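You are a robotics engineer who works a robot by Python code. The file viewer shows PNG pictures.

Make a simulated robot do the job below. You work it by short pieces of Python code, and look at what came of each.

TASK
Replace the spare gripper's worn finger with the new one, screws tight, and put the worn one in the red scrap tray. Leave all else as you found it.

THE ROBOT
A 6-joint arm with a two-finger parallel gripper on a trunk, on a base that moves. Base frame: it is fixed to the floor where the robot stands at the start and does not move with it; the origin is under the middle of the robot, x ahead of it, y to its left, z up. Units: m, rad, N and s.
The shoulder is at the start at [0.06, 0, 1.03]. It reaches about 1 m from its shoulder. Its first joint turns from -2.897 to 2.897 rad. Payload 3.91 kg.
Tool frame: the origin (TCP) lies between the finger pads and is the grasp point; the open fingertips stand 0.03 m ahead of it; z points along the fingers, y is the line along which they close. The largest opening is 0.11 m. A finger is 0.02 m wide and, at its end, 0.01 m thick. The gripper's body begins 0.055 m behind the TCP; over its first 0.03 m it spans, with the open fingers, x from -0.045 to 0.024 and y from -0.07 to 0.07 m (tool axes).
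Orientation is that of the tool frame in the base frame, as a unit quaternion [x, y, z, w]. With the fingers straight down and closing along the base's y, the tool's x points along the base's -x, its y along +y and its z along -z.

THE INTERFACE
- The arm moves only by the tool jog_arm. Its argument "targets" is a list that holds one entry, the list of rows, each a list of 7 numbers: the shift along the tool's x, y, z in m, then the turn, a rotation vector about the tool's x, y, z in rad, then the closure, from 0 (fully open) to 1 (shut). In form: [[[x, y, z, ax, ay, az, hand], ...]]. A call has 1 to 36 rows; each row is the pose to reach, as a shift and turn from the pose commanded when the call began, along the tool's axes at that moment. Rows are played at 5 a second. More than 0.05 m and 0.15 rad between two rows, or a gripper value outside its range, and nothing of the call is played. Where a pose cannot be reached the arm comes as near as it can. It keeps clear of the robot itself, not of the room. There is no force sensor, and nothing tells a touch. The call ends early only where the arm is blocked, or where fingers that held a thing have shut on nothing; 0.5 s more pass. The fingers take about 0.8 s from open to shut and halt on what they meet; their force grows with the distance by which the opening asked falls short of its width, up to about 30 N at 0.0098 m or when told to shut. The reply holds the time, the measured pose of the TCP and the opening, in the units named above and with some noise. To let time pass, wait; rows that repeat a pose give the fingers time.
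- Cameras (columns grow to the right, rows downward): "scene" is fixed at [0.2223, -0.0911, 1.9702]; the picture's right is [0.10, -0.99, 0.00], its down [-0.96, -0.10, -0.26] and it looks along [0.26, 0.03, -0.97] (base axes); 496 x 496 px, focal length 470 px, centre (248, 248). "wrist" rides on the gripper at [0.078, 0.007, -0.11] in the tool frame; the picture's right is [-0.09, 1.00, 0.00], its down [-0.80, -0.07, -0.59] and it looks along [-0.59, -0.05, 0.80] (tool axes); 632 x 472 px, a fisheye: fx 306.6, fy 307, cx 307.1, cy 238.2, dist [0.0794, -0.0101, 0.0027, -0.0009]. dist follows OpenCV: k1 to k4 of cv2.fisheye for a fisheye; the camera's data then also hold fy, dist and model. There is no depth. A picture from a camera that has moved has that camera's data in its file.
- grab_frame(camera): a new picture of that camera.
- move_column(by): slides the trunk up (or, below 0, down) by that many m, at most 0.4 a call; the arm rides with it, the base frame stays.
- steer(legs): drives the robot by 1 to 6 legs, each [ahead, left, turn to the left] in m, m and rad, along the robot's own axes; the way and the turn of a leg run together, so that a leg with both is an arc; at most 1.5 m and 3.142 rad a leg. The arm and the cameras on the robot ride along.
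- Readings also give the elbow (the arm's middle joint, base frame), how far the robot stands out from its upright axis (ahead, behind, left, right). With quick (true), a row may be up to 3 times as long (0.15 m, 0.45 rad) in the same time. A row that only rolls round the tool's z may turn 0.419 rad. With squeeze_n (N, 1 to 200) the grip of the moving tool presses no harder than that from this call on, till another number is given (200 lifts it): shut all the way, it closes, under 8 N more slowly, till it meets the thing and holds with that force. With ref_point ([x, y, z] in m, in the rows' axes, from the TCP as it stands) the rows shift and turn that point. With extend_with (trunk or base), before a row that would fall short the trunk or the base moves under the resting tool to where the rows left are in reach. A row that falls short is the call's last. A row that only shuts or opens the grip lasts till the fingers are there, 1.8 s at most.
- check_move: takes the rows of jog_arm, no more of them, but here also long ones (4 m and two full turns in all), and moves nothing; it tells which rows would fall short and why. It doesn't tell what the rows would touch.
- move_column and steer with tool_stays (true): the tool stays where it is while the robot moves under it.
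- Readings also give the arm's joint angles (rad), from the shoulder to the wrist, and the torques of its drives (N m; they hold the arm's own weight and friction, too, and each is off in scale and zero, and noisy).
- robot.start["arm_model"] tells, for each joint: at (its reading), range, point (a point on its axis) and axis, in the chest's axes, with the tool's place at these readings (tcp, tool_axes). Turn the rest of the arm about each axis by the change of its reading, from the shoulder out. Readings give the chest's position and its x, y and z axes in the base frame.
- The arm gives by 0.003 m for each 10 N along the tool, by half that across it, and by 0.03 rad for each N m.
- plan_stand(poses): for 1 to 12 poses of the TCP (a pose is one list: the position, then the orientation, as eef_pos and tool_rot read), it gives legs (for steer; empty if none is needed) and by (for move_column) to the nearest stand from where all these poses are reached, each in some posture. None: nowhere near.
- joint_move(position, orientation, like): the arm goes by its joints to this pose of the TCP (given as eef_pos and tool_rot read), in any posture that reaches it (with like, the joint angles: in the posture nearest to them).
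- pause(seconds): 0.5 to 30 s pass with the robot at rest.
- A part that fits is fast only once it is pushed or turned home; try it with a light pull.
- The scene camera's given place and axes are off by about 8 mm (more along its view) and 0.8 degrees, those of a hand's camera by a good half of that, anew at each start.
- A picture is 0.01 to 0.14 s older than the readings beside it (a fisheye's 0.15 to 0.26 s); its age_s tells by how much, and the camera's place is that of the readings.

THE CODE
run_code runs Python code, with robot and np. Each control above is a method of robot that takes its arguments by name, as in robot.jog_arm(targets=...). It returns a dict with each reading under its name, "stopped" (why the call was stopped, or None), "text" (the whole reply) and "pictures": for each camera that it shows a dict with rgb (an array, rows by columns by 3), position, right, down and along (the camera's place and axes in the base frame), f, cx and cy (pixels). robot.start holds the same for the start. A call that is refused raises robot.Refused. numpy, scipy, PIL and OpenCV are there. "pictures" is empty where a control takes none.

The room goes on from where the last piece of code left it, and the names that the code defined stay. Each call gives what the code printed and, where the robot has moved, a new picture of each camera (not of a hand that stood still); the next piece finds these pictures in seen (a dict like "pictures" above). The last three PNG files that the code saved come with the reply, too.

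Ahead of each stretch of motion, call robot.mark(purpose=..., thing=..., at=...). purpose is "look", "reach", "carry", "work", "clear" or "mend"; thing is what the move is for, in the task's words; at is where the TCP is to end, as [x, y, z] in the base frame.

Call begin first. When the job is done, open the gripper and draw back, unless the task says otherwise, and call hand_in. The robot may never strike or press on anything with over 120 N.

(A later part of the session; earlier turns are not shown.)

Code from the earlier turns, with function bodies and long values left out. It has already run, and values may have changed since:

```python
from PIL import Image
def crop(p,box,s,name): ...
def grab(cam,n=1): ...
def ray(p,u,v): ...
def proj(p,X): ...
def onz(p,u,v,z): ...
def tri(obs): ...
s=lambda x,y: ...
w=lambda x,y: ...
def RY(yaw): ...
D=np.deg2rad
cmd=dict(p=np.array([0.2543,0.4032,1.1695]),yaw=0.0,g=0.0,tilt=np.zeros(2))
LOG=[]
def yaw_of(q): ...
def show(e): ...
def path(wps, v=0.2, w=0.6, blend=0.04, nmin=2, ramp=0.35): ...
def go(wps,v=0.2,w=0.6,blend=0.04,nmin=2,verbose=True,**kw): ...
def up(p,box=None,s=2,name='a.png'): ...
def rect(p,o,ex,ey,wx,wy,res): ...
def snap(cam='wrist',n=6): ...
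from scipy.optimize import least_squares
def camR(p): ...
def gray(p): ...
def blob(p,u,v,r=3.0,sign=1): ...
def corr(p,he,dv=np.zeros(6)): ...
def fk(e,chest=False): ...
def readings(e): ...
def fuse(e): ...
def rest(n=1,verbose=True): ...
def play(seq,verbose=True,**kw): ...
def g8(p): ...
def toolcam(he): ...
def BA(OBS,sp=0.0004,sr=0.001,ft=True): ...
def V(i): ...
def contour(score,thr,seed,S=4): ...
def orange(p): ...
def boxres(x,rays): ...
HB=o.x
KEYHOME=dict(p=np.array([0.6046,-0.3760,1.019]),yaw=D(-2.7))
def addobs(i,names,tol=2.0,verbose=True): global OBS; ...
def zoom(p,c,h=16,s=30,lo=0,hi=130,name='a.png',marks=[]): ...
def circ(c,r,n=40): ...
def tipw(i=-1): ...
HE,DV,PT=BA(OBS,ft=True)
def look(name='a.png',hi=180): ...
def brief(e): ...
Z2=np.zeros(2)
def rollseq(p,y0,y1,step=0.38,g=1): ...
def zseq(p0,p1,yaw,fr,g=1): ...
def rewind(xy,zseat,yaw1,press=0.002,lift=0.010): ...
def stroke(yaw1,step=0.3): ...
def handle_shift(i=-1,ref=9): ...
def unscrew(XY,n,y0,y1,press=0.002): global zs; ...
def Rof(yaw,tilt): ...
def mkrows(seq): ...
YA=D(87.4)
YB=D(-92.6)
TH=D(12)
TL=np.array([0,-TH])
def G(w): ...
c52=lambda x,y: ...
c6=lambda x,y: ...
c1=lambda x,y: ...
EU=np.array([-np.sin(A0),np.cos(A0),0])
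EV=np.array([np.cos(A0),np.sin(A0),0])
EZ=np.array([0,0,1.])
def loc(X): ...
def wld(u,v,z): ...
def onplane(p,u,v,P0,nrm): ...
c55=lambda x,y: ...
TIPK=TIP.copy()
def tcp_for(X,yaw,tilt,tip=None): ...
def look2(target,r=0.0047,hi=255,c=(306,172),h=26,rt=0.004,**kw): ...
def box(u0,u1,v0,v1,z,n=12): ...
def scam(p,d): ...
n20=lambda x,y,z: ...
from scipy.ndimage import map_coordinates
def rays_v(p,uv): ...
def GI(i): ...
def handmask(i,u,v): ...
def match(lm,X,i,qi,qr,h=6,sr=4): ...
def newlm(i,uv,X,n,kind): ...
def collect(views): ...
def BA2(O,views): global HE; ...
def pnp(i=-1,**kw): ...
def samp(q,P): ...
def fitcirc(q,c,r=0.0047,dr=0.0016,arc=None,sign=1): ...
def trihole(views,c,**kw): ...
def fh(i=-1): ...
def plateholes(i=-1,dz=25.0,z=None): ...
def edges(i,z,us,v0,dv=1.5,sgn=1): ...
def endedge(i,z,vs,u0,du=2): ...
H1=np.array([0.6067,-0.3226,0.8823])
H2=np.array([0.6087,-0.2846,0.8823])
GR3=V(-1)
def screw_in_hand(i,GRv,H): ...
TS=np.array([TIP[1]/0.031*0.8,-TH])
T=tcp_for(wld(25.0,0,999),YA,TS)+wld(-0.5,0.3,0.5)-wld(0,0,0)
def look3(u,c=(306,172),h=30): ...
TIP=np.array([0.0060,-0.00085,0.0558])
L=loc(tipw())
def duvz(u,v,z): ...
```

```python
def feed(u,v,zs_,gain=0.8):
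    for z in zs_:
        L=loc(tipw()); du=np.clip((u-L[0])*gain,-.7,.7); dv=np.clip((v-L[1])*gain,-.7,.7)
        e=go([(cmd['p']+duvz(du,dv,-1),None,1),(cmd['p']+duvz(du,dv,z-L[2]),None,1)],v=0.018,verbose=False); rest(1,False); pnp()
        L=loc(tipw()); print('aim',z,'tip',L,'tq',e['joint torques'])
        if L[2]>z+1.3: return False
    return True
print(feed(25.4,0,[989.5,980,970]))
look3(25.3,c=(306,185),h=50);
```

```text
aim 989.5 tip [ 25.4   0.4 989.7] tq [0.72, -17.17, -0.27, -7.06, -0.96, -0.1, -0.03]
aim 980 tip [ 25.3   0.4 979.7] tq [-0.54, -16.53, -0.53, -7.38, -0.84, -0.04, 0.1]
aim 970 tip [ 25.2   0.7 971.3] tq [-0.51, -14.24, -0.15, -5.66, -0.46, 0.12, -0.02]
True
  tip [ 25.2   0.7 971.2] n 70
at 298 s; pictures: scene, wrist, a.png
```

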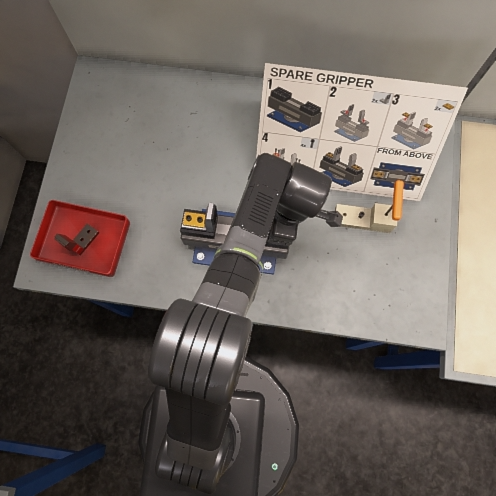

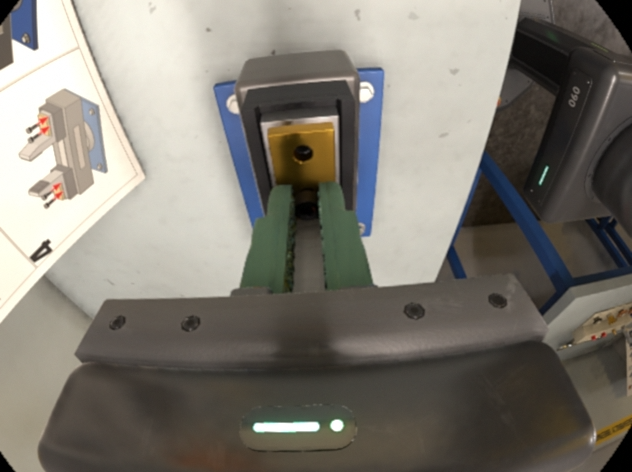

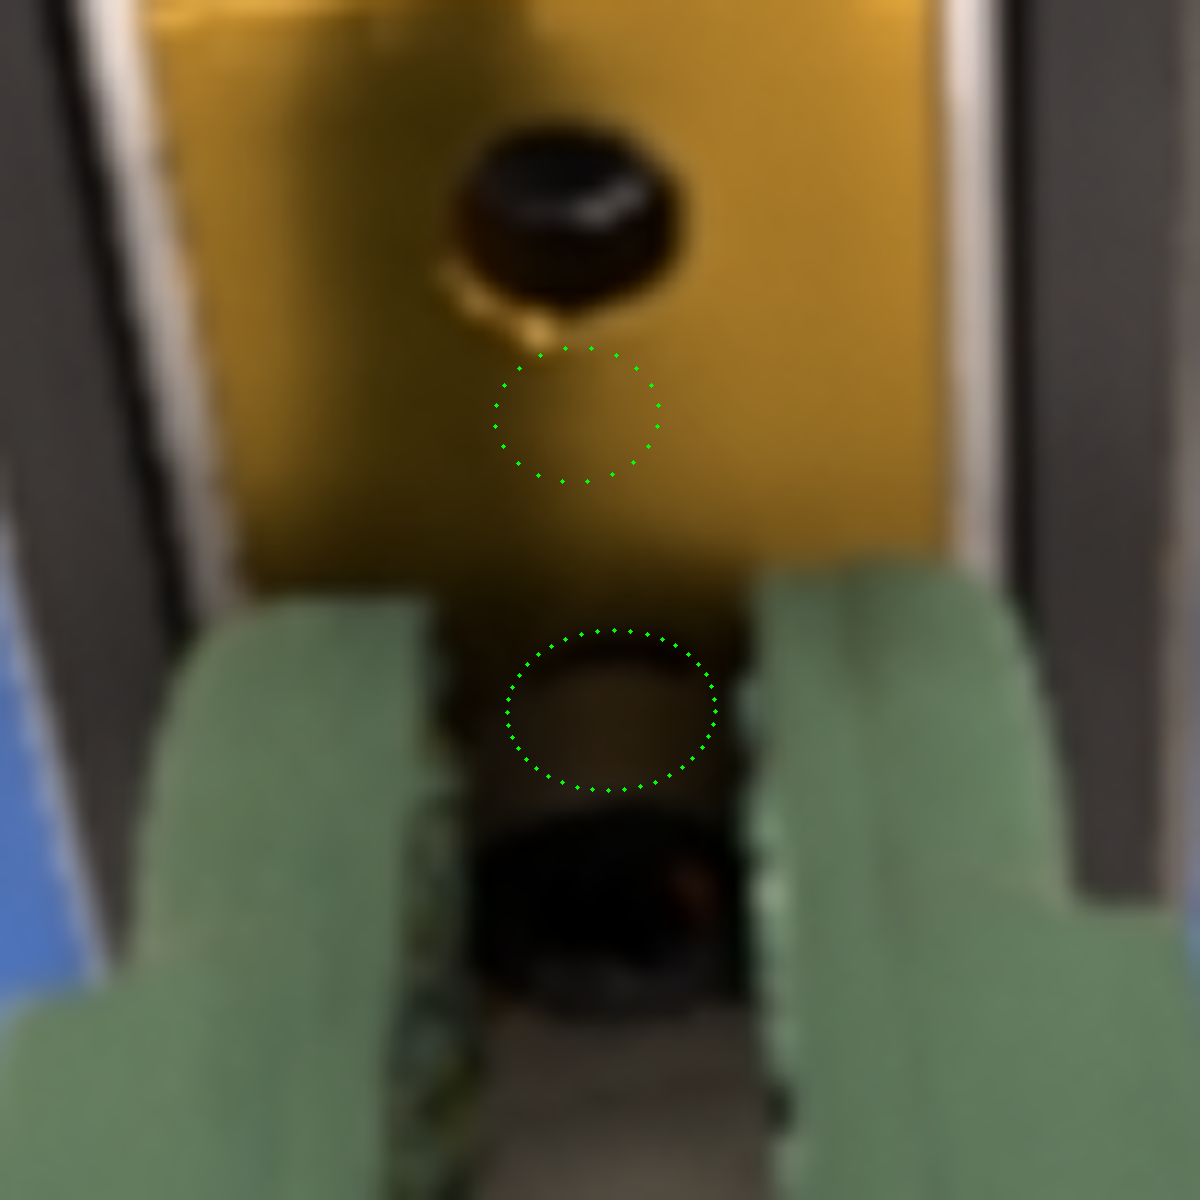

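```python
robot.mark(purpose='clear',thing='inner screw',at=wld(14,0,1050).tolist())
p=cmd['p']+[0,0,0.001]
e=play([(p,YA,1,TS),(p,YA,G(0.028),TS)],verbose=False)
e=go([(wld(14,0,1051),YA,G(0.028),TL)],v=0.08,verbose=False); rest(1,False); pnp(); iS=len(LOG)-1
mk=lambda q:[proj(q,circ(wld(25,0.1,z),0.0062)) for z in (1006.3,998)]+[proj(q,circ(wld(0,0,993.3),0.0045))]
Image.fromarray(np.hstack([zoom(V(i),(304,163),42,10,hi=130,marks=mk(V(i)),name=None) for i in (60,iS)])).save('b.png')
print('plate outer hole',loc(fitcirc(V(-1),wld(0,0,993.3),r=0.0044,dr=0.0012)[0]),'foot',edges(-1,985.5,np.arange(-12,-4),18),endedge(-1,985.5,np.r_[-16:-8,8:16],-14))
T=np.array([0.6069,-0.3174,0.9240])
robot.mark(purpose='reach',thing='outer screw',at=T.tolist())
e=go([(wld(-15,5,1060),D(78),G(0.028),TL),((0.57,-0.24,1.06),D(-30),G(0.028),TL),(T+[0,0.005,0.08],YB,G(0.028),TL),(T+[0,0,0.002],YB,G(0.024),TL)],v=0.14,w=0.70,blend=0.02)
e=rest(1); print(pnp(),V(-1)['pt'],(V(-1)['Rt'].T@(H1+[0,0,0.017]-V(-1)['pt']))*1000)
zoom(V(-1),(306,195),55,12,hi=200,marks=[proj(V(-1),circ(H+[0,0,dz],0.0063)) for H in (H1,) for dz in (0.021,0.0125)]);
```

```text
plate outer hole [  0.3  -0.3 993.3] foot (array([-17.95 ,  18.225]), np.float64(0.13750000000000107)) -13.8
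#107 t=306.8 pos [ 0.6063 -0.3186  0.9242] err mm [-0.6 -1.2 -1.8] yaw -92.5/-92.6 z [-0.0115 -0.2037] w 0.0251 
    q [0.363, 0.916, 0.0, 1.161, -0.23, 1.014, 1.37] tq [-0.39, -24.11, -0.85, -5.95, -1.31, -0.17, 0.06]
  rest: p [ 0.6058 -0.3174  0.925 ] err [-1.1378 -0.0232 -0.9899] rot [3.5161 2.6194 1.7505] w 0.0251 tq [ -0.28 -23.83  -0.42  -6.82  -1.3   -0.1   -0.05]
23 [ 0.6057 -0.3169  0.925 ] [-0.324   1.3217 26.2745]
at 307 s; pictures: scene, wrist, b.png, a.png
```

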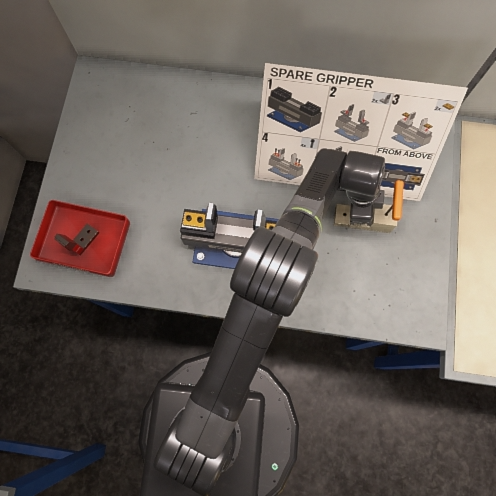

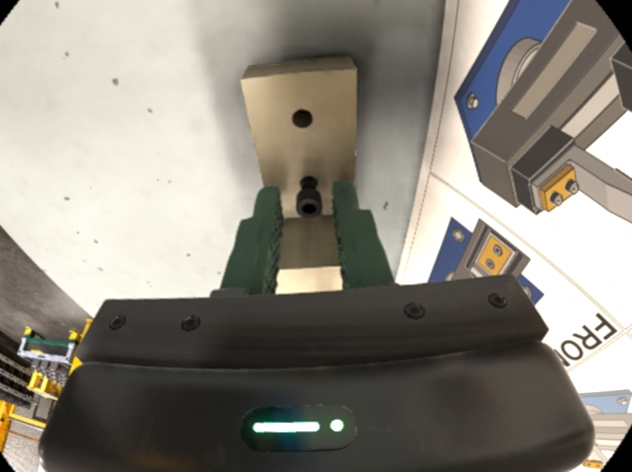

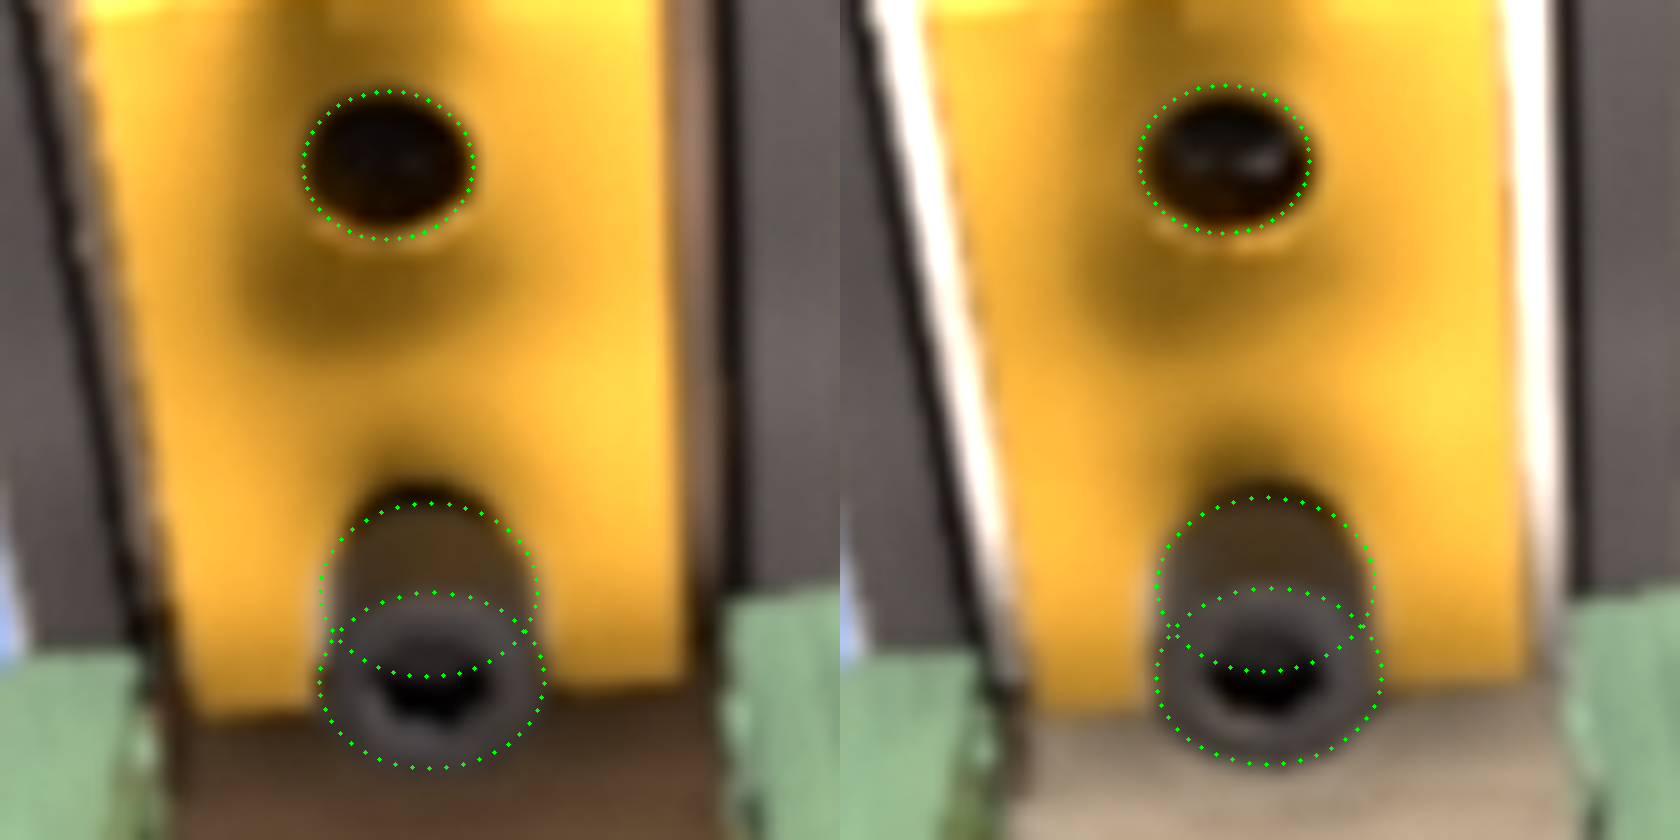

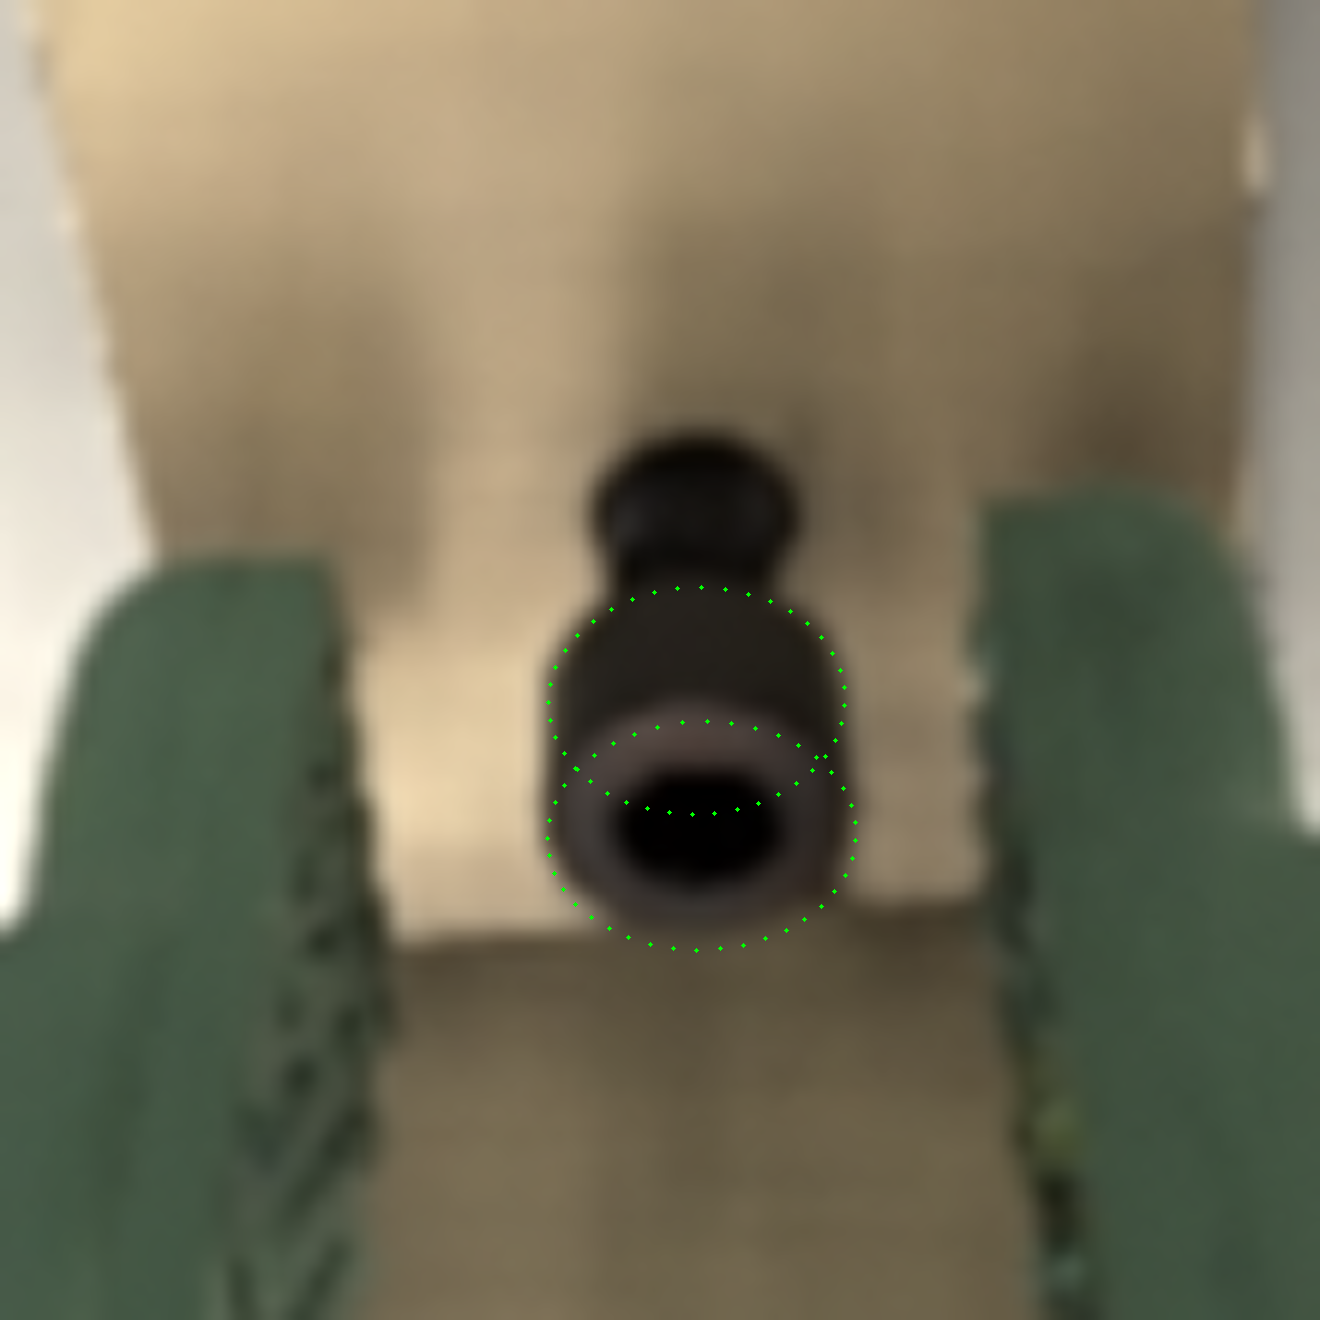

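```python
T=cmd['p']+[0.0010,-0.0003,-0.002]
e=play([(T,YB,G(0.024),TL),(T,YB,1.0,TL)]); e=rest(1,False); pnp(); GR4=V(-1); print(GR4['pt'])
robot.mark(purpose='carry',thing='outer screw into its hole',at=wld(-5.5,0,1027).tolist())
e=go([(T+[0,0,0.034],None,1)],v=0.06,verbose=False)
print(GR4['Rt'].T@(H1+[0,0,-0.0153]-GR4['pt'])*1000)
TIP=screw_in_hand(len(LOG)-1,GR4,H1)+[0.0007,0,-0.0002]
TS=np.array([TIP[1]/0.031*0.8,-TH]); print(TS)
T=tcp_for(wld(0.1,0,998.5),YA,TS)+duvz(0.6,0.5,0.3)
e=go([(np.r_[cmd['p'][:2]+[0,0.006],1.015],YB+0.03,1,TL),((0.565,-0.24,1.075),D(15),1,TL),(T+[0,-0.012,0.018],YA,1,TS),(T,YA,1,TS)],v=0.14,w=0.70,blend=0.02)
e=rest(1); look3(0.3);
```

```text
#108 t=308.2 pos [ 0.6073 -0.3178  0.9231] err mm [-0.6 -0.1 -0.9] yaw -92.6/-92.6 z [-0.0104 -0.2107] w 0.0117 
    q [0.36, 0.92, 0.0, 1.159, -0.241, 1.009, 1.377] tq [0.12, -23.66, -0.37, -6.96, -1.24, -0.07, -0.02]
[ 0.6069 -0.3174  0.9235]
[ 6.8953  0.0817 56.3192]
edges [298.9125 312.1   ] [298.9125 313.275 ] end 161.45000000000033 tip [ 7.44    0.0064 56.2012] mid [ 4.0045  0.115  40.3525] tip off hole [ -0.051    0.5602 -15.3   ]
[ 0.0002 -0.2094]
#110 t=316.2 pos [ 0.5168 -0.134   1.0546] err mm [ 0.7  0.8 -0.7] yaw 87.2/87.4 z [0.0092 0.2066] w 0.0117 
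    q [0.239, 0.497, 0.0, 1.4, 0.213, 1.292, -1.824] tq [-0.84, -16.47, -0.47, -6.94, -0.86, -0.05, 0.04]
  rest: p [ 0.5167 -0.1334  1.0551] err [ 0.5925  1.4138 -0.2094] rot [-0.4108  1.7847 -3.4672] w 0.0117 tq [ -0.04 -16.8   -0.62  -7.51  -0.95   0.03   0.01]
  tip [  2.3   0.4 998.7] n 81
at 317 s; pictures: scene, wrist, a.png
```

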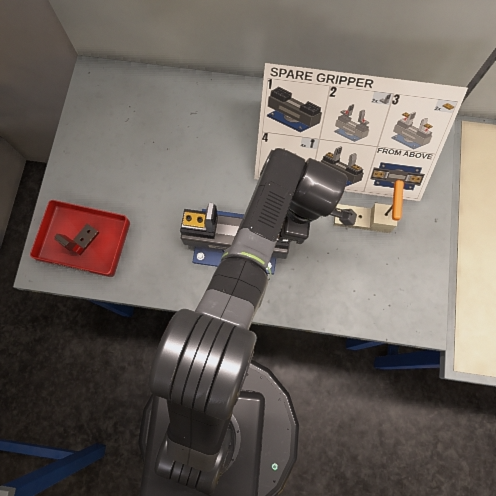

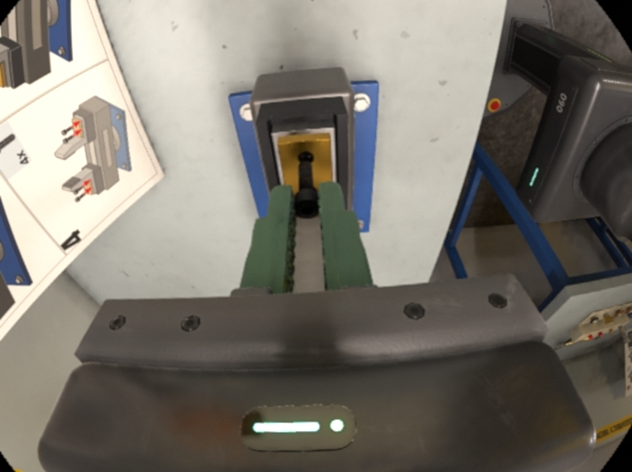

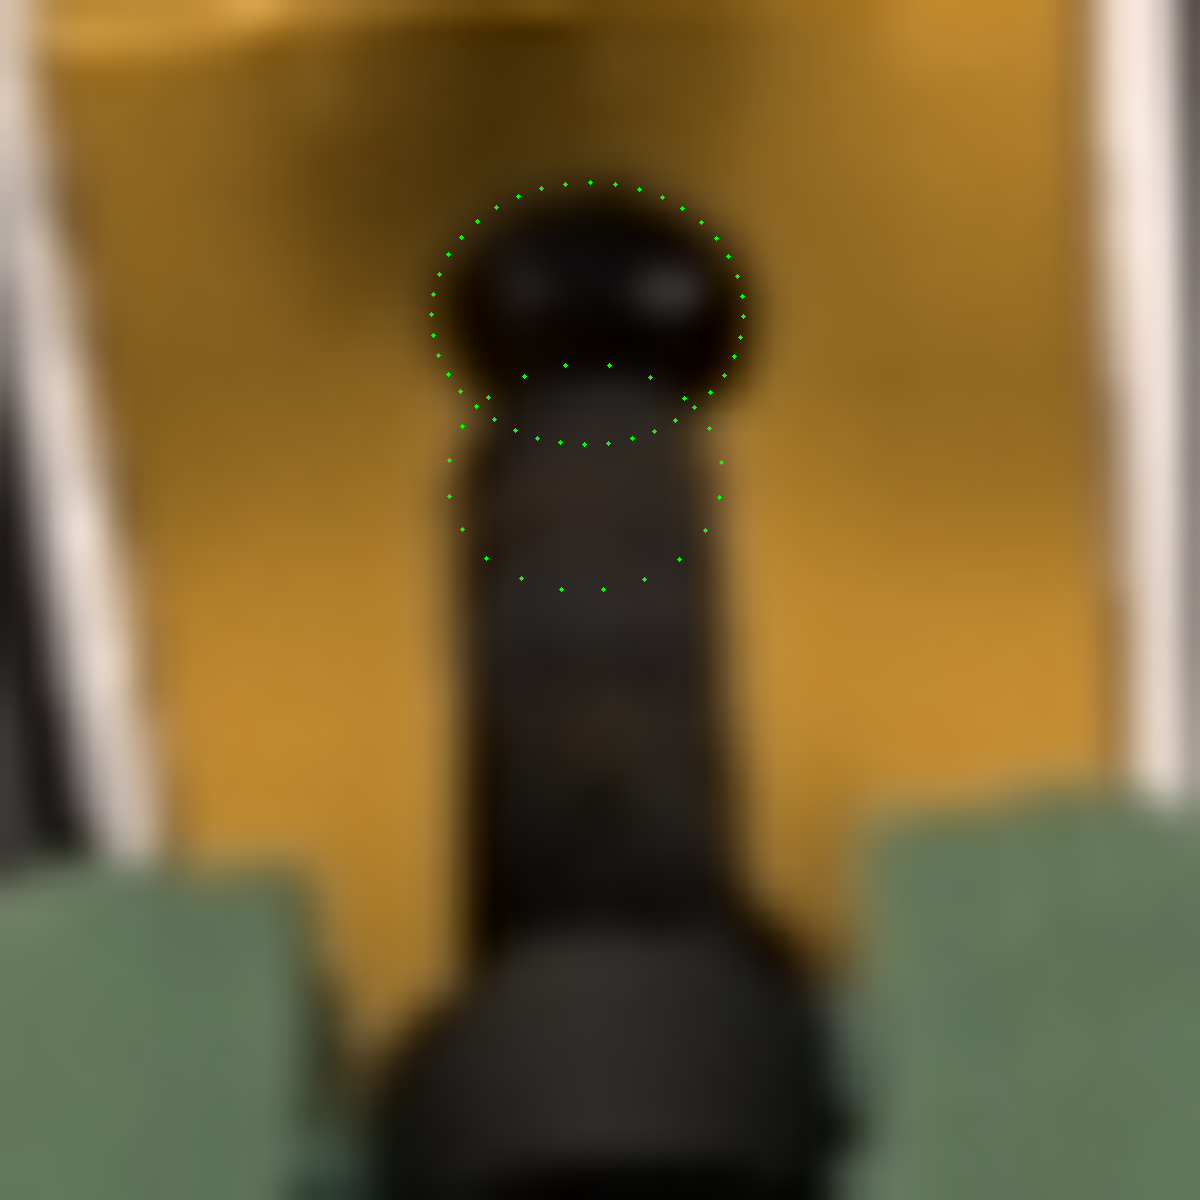

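```python
TIP=np.array([0.0077,0,0.0561]); L=loc(tipw()); print(L)
e=go([(cmd['p']+duvz(0.2-L[0],-0.15-L[1],-3.3),None,1)],v=0.015,verbose=False); rest(1,False); pnp(); L=loc(tipw()); print(L)
if abs(L[0]-0.2)<1.0 and abs(L[1]+0.15)<1.0: print(feed(0.2,-0.1,[989.5,980,970]))
look3(0.3,c=(306,185),h=50);
```

```text
[  2.8   0.4 998.7]
[ -0.8  -0.2 995.6]
  tip [ -0.7  -0.2 995.6] n 81
at 318 s; pictures: scene, wrist, a.png
```

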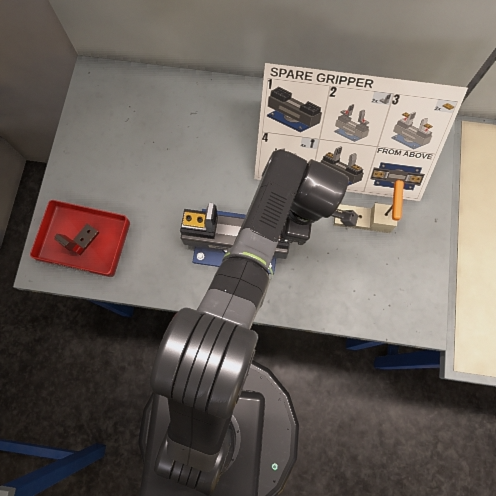

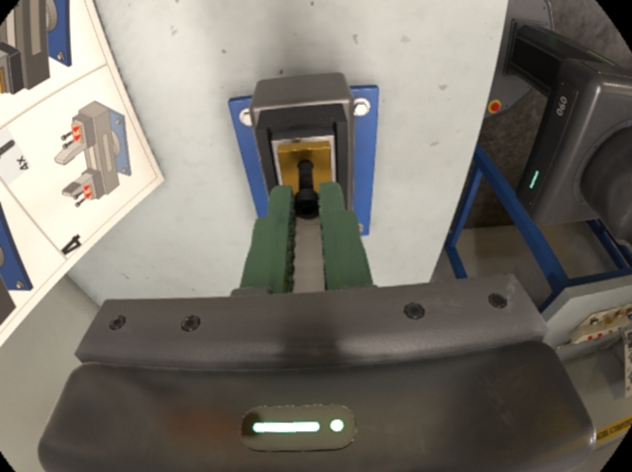

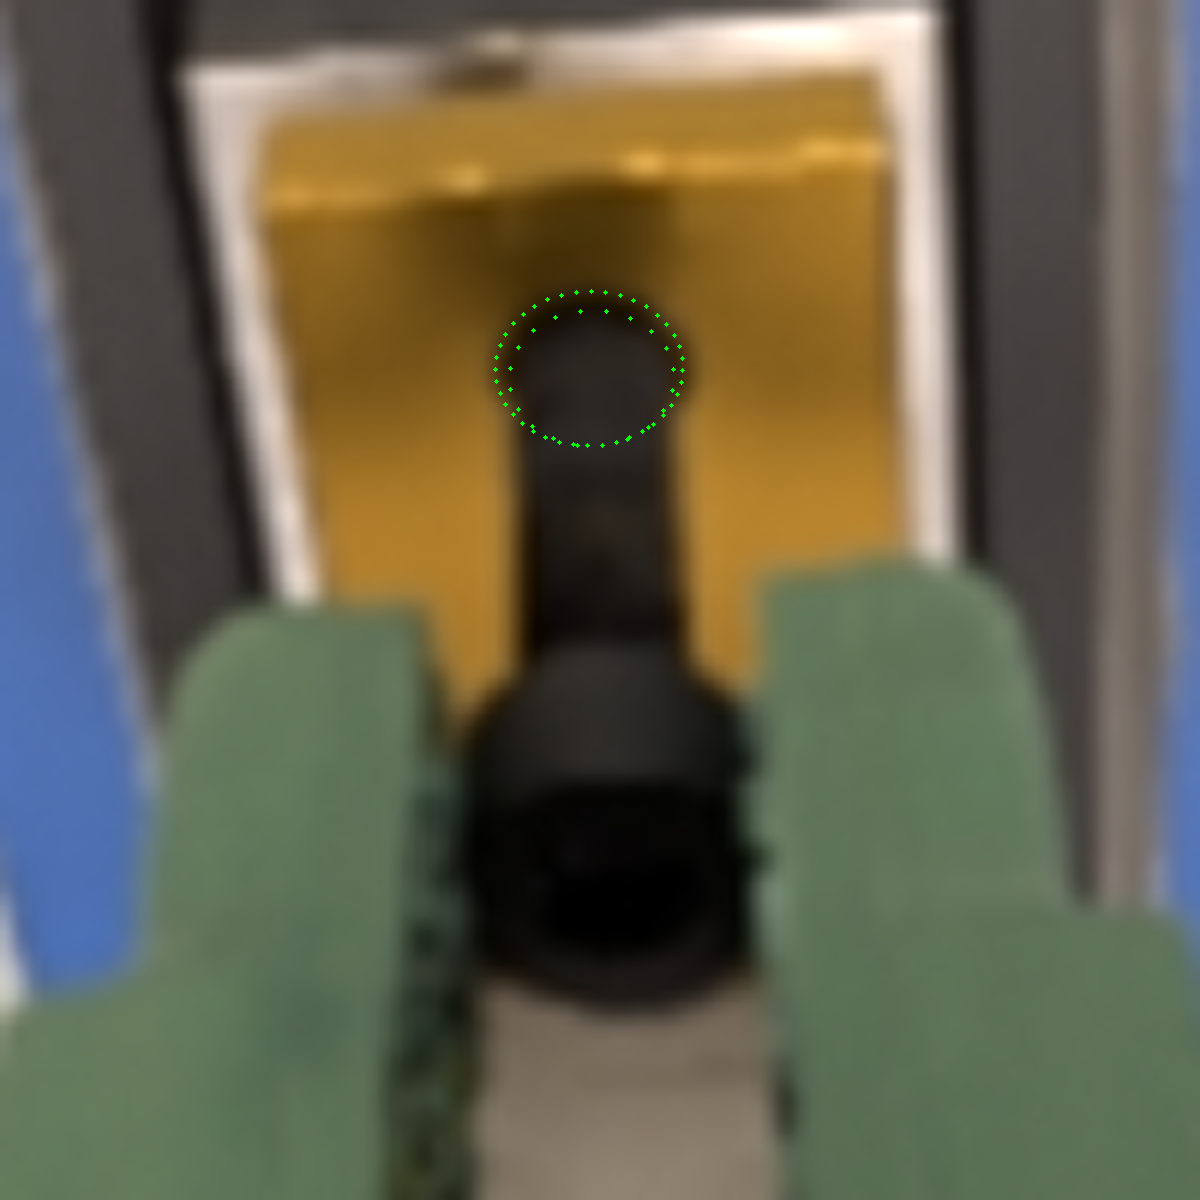

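```python
print(feed(0.2,-0.1,[989.5,980,970],gain=0.7))
look3(0.3,c=(306,185),h=50);
```

```text
aim 989.5 tip [  0.2   0.2 989.1] tq [0.44, -16.45, -0.35, -7.34, -0.86, -0.07, 0.0]
aim 980 tip [  0.1  -0.1 980.1] tq [0.27, -16.4, -0.41, -7.66, -1.0, 0.11, -0.04]
aim 970 tip [ -0.6   0.4 971.4] tq [-1.26, -15.12, -0.5, -5.47, -0.28, 0.45, 0.08]
False
  tip [ -0.6   0.4 971.4] n 69
at 324 s; pictures: scene, wrist, a.png
```

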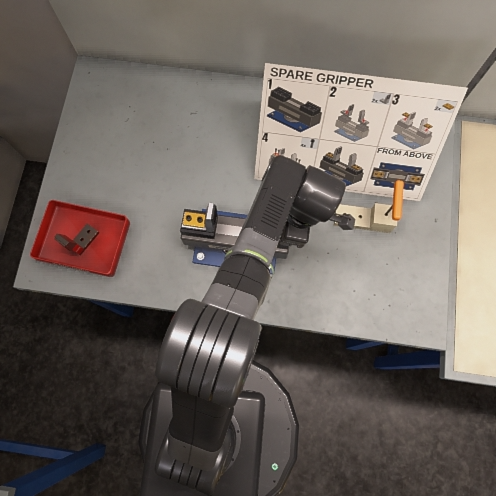

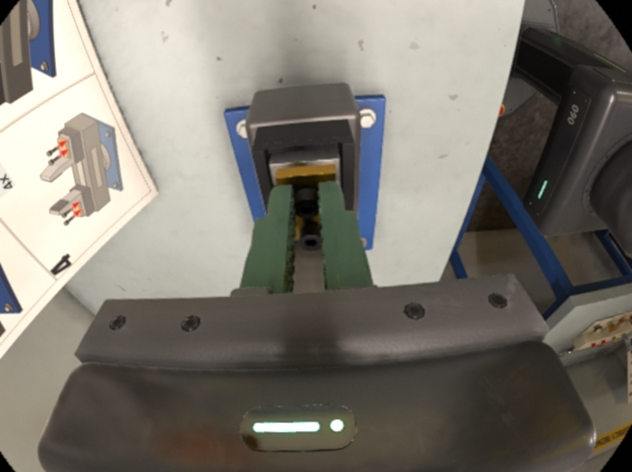

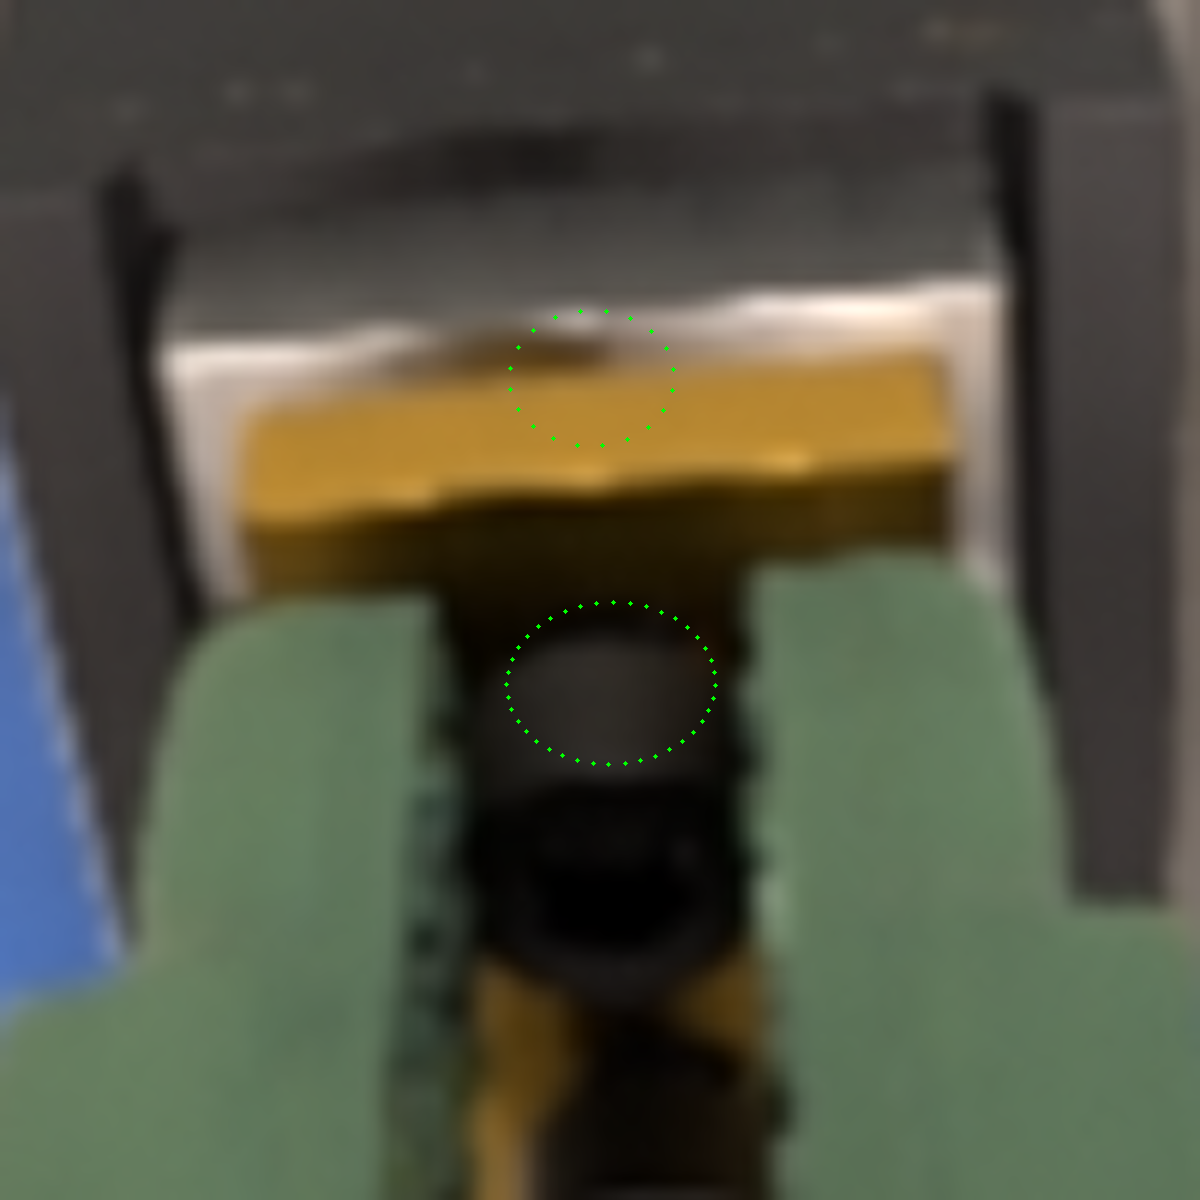

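```python
robot.mark(purpose='clear',thing='outer screw',at=wld(-8,0,1050).tolist())
p=cmd['p']+[0,0,0.001]
e=play([(p,YA,1,TS),(p,YA,G(0.028),TS)],verbose=False)
e=go([(wld(-8,0,1052),YA,G(0.05),TL*0.6)],v=0.08,verbose=False); rest(1,False); pnp(); iS2=len(LOG)-1
ims=[np.clip(rect(V(i),wld(12.5,0.1,1006),-EU,-EV,0.05,0.022,0.00004).astype(float)*2.8,0,255).astype(np.uint8) for i in (52,iS2)]
Image.fromarray(np.vstack(ims)).save('b.png')
robot.mark(purpose='reach',thing='hex key',at=KEYHOME['p'].tolist())
e=go([((0.545,-0.22,1.085),YA,G(0.09),Z2),((0.6045,-0.372,1.085),YA,0,Z2),((0.6048,-0.3758,1.055),YA,0,Z2)],v=0.18,blend=0.025); e=rest(1); print(pnp(),V(-1)['pt'])
def fithandle(i,yaw):
    q=V(i); c=contour(orange(q),0.45,(305,200))[::10]; rr=np.c_[np.tile(q['position'],(len(c),1)),rays_v(q,c)]
    f=lambda x:boxres(np.r_[x[0],x[1],1.0100,x[2],0,HB[5:]],rr)
    o=least_squares(f,[0.6043,-0.3758,yaw],loss='cauchy',f_scale=0.3,x_scale=0.001); return o.x[:2],np.rad2deg(o.x[2]),np.median(np.abs(o.fun))
print(fithandle(4,D(-2.7)),fithandle(-1,YA))
```

```text
#117 t=329.7 pos [ 0.606  -0.3753  1.0531] err mm [ 1.2  0.5 -1.9] yaw 87.3/87.4 z [-0.0014  0.0014] w 0.1094 
    q [0.504, 0.888, 0.0, 0.764, 0.0, 1.489, -2.028] tq [-0.12, -24.41, -0.24, -8.56, -1.3, -0.07, 0.11]
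  rest: p [ 0.6052 -0.3755  1.0534] err [ 0.4072  0.2996 -1.5702] rot [ 1.2244  1.971  -1.9866] w 0.1094 tq [ -0.12 -24.8   -0.68  -8.73  -1.25  -0.02   0.05]
4 [ 0.6049 -0.3748  1.0535]
(array([ 0.6046, -0.3754]), np.float64(-2.795525958393394), np.float64(0.07669852945909467)) (array([ 0.6049, -0.374 ]), np.float64(87.08673873617012), np.float64(0.17658933090178125))
at 330 s; pictures: scene, wrist, b.png
```

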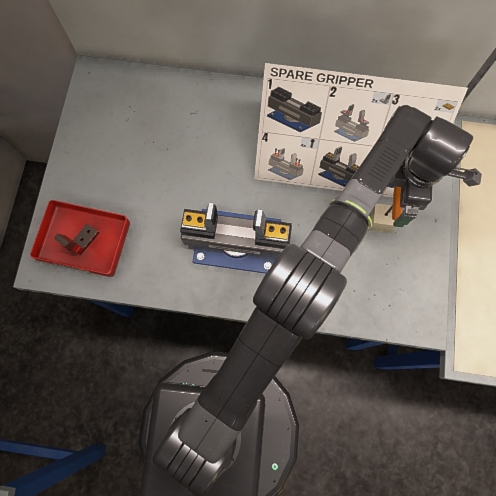

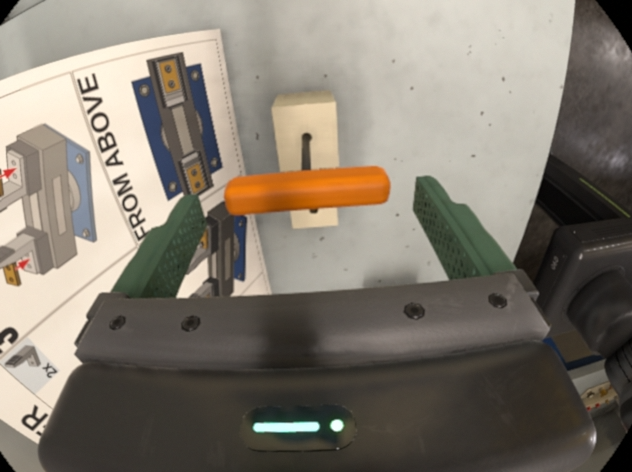

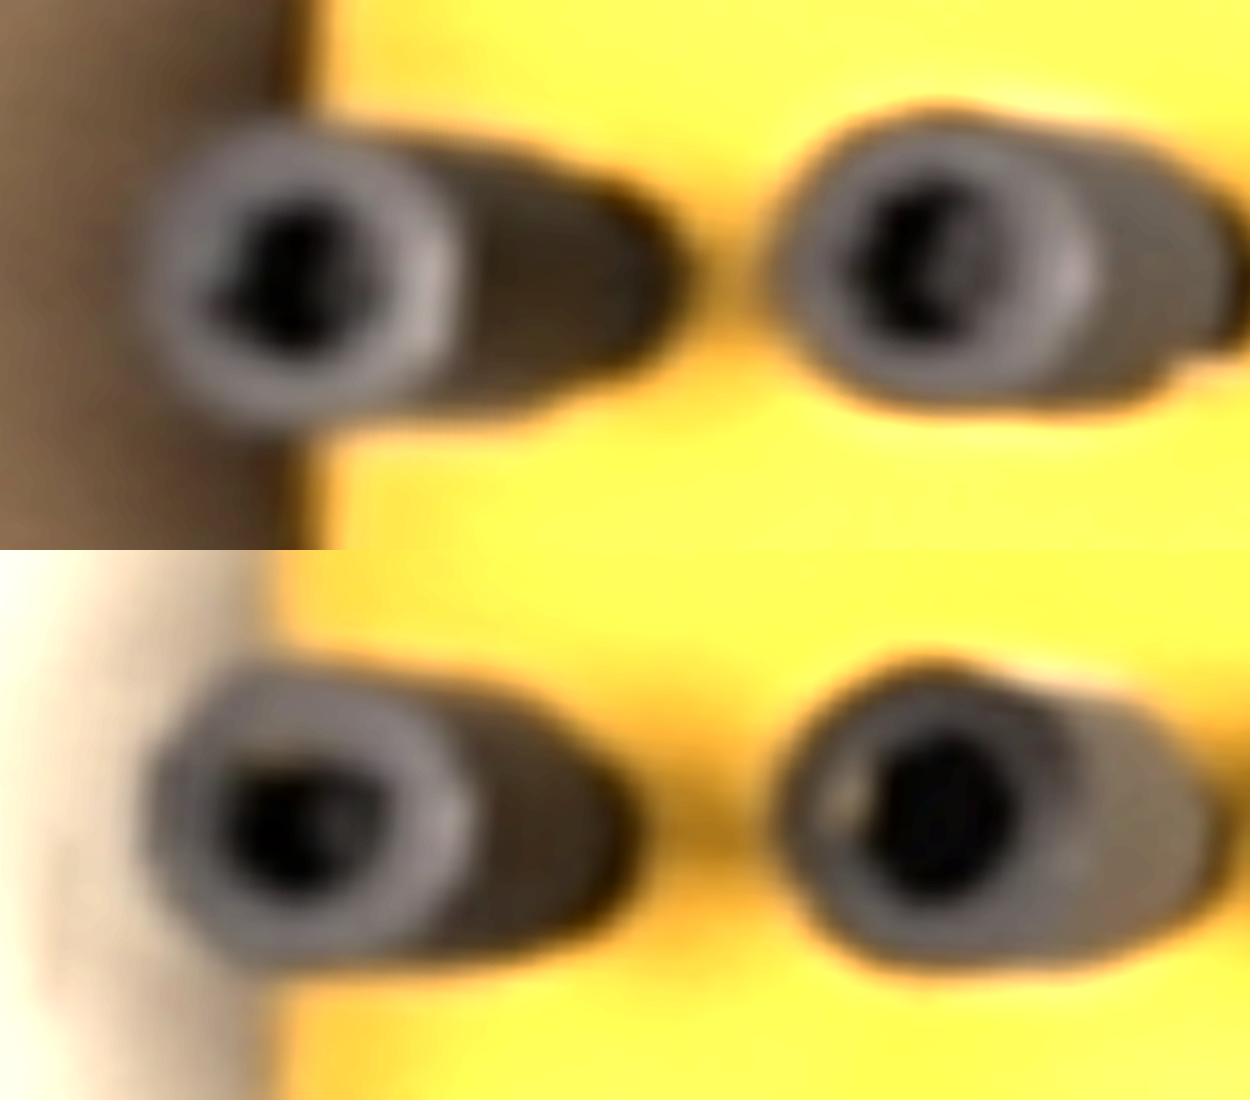

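```python
K2=np.array([0.6046,-0.3763,1.019])
e=play(path([(K2,D(87.2),0.0)],v=0.06)+[(K2,D(87.2),0.16,Z2),(K2,D(87.2),1.0,Z2)]); GRK=V(-1)
assert 0.087<e['grip_width']<0.092
robot.mark(purpose='carry',thing='hex key to the inner screw',at=[0.5168,-0.1068,1.165])
e=go([((0.6046,-0.3763,1.10),None,1),((0.585,-0.32,1.18),D(110),1),((0.530,-0.16,1.18),D(150),1)],v=0.14,w=0.7,blend=0.025,verbose=False); iK=len(LOG)-1
TIP=TIPK.copy()
zoom(V(-1),(306,136),20,28,hi=255,marks=[proj(V(-1),circ(tipw(),0.003,16))]); print(handle_shift(),handle_shift(-1,48))
```

```text
#118 t=332.9 pos [ 0.6038 -0.3745  1.0174] err mm [-0.8  1.8 -1.6] yaw 87.3/87.2 z [0.003  0.0056] w 0.0896 
    q [0.508, 0.911, 0.0, 0.824, 0.005, 1.405, -2.032] tq [0.0, -24.81, -0.27, -8.47, -1.32, -0.01, 0.06]
[-0.6634  0.3564] [0.2212 1.2018]
at 337 s; pictures: scene, wrist, a.png
```

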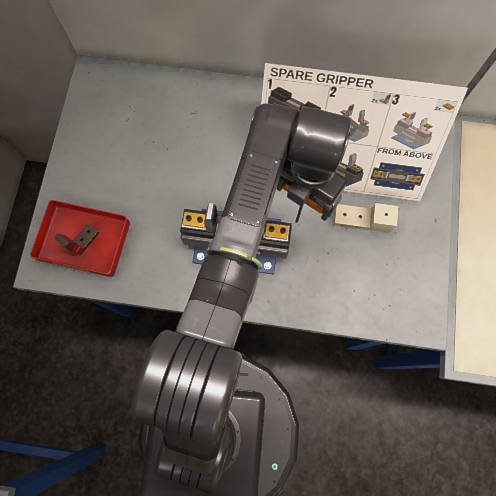

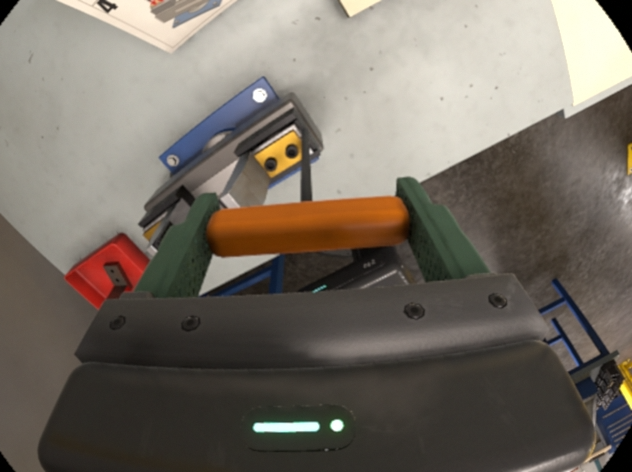

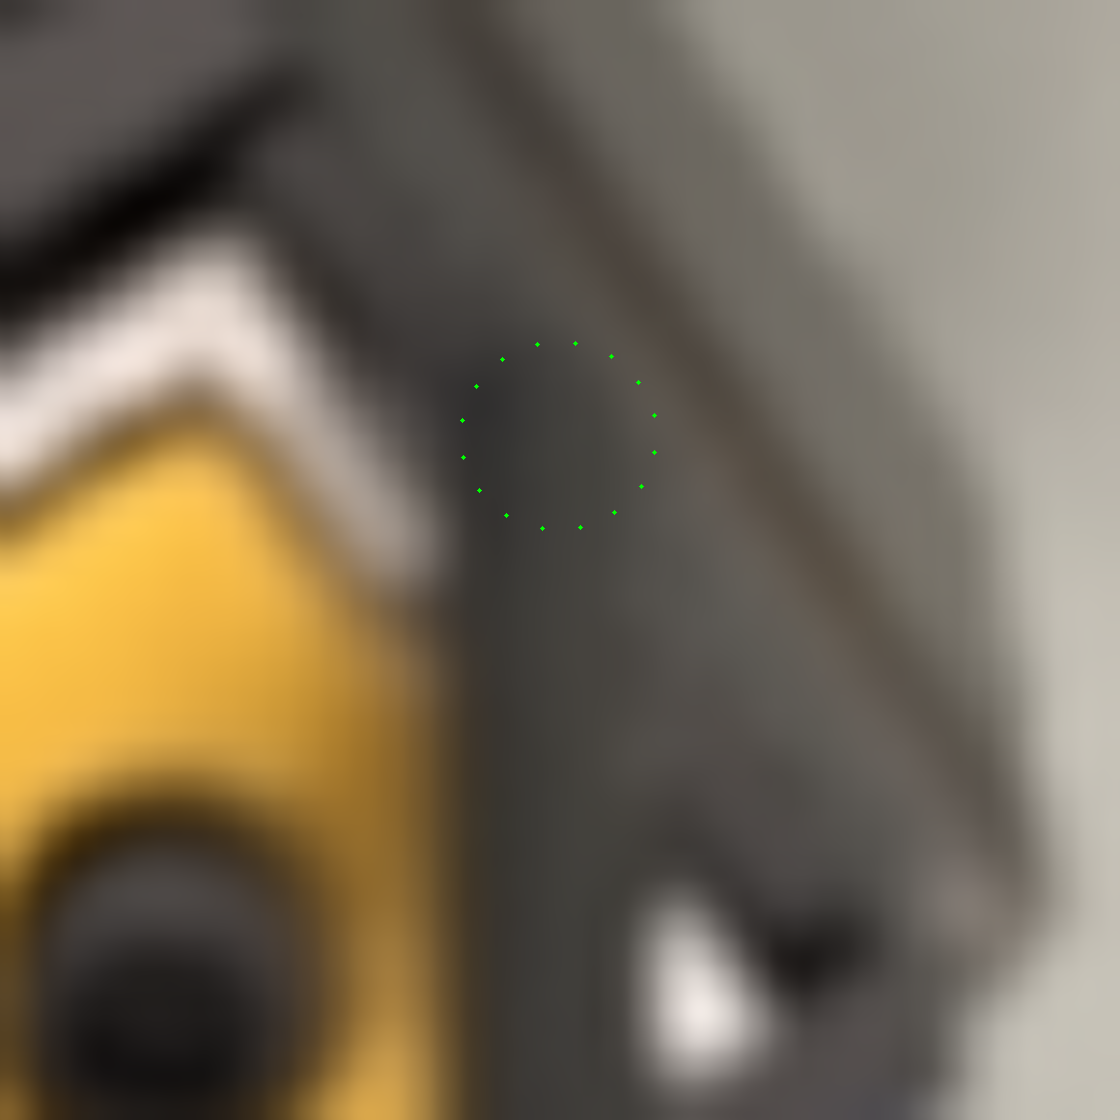

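```python
robot.mark(purpose='work',thing='outer screw of the new finger',at=[0.5158,-0.1318,1.150])
e=go([((0.5172,-0.1335,1.172),D(156),1),((0.5168,-0.1324,1.165),D(157),1)],v=0.06,blend=0.006,verbose=False); rest(1)
def look4(u,z,hi=200):
    n=pnp(); print('  tip',loc(tipw()),'n',n)
    return zoom(V(-1),(306,133),20,28,hi=hi,marks=[proj(V(-1),circ(wld(u,0.2,z),0.0062)),proj(V(-1),circ(tipw(),0.003,16))])
look4(0,1005)
def shaft(i,rows):
    g=gray(LOG[i]['W2']); out=[]
    for v in rows:
        us=np.arange(298,316,0.05); s_=np.mean([map_coordinates(g,[v+k-0.5+0*us,us-0.5],order=3) for k in(-1,0,1)],0); d=np.gradient(s_); out.append((us[:180][d[:180].argmin()]+us[180:][d[180:].argmax()])/2)
    return np.array(out)
for i in (16,26,47,48,-1): print(i,shaft(i,(141,165,175,185,195)))
```

```text
rest: p [ 0.5167 -0.1314  1.1642] err [-0.1106  1.0005 -0.8268] rot [-1.3687  1.4041 -1.0804] w 0.0896 tq [ -0.3  -14.79  -0.51  -8.72  -1.29  -0.08   0.04]
  tip [   0.2    0.6 1010.4] n 9
16 [306.3   306.3   306.4   306.8   306.625]
26 [306.275 306.3   306.425 306.825 306.625]
47 [306.35  306.3   306.375 306.8   306.65 ]
48 [306.    306.3   306.4   306.775 306.65 ]
-1 [305.4   306.1   305.975 305.85  306.3  ]
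at 339 s; pictures: scene, wrist, a.png
```

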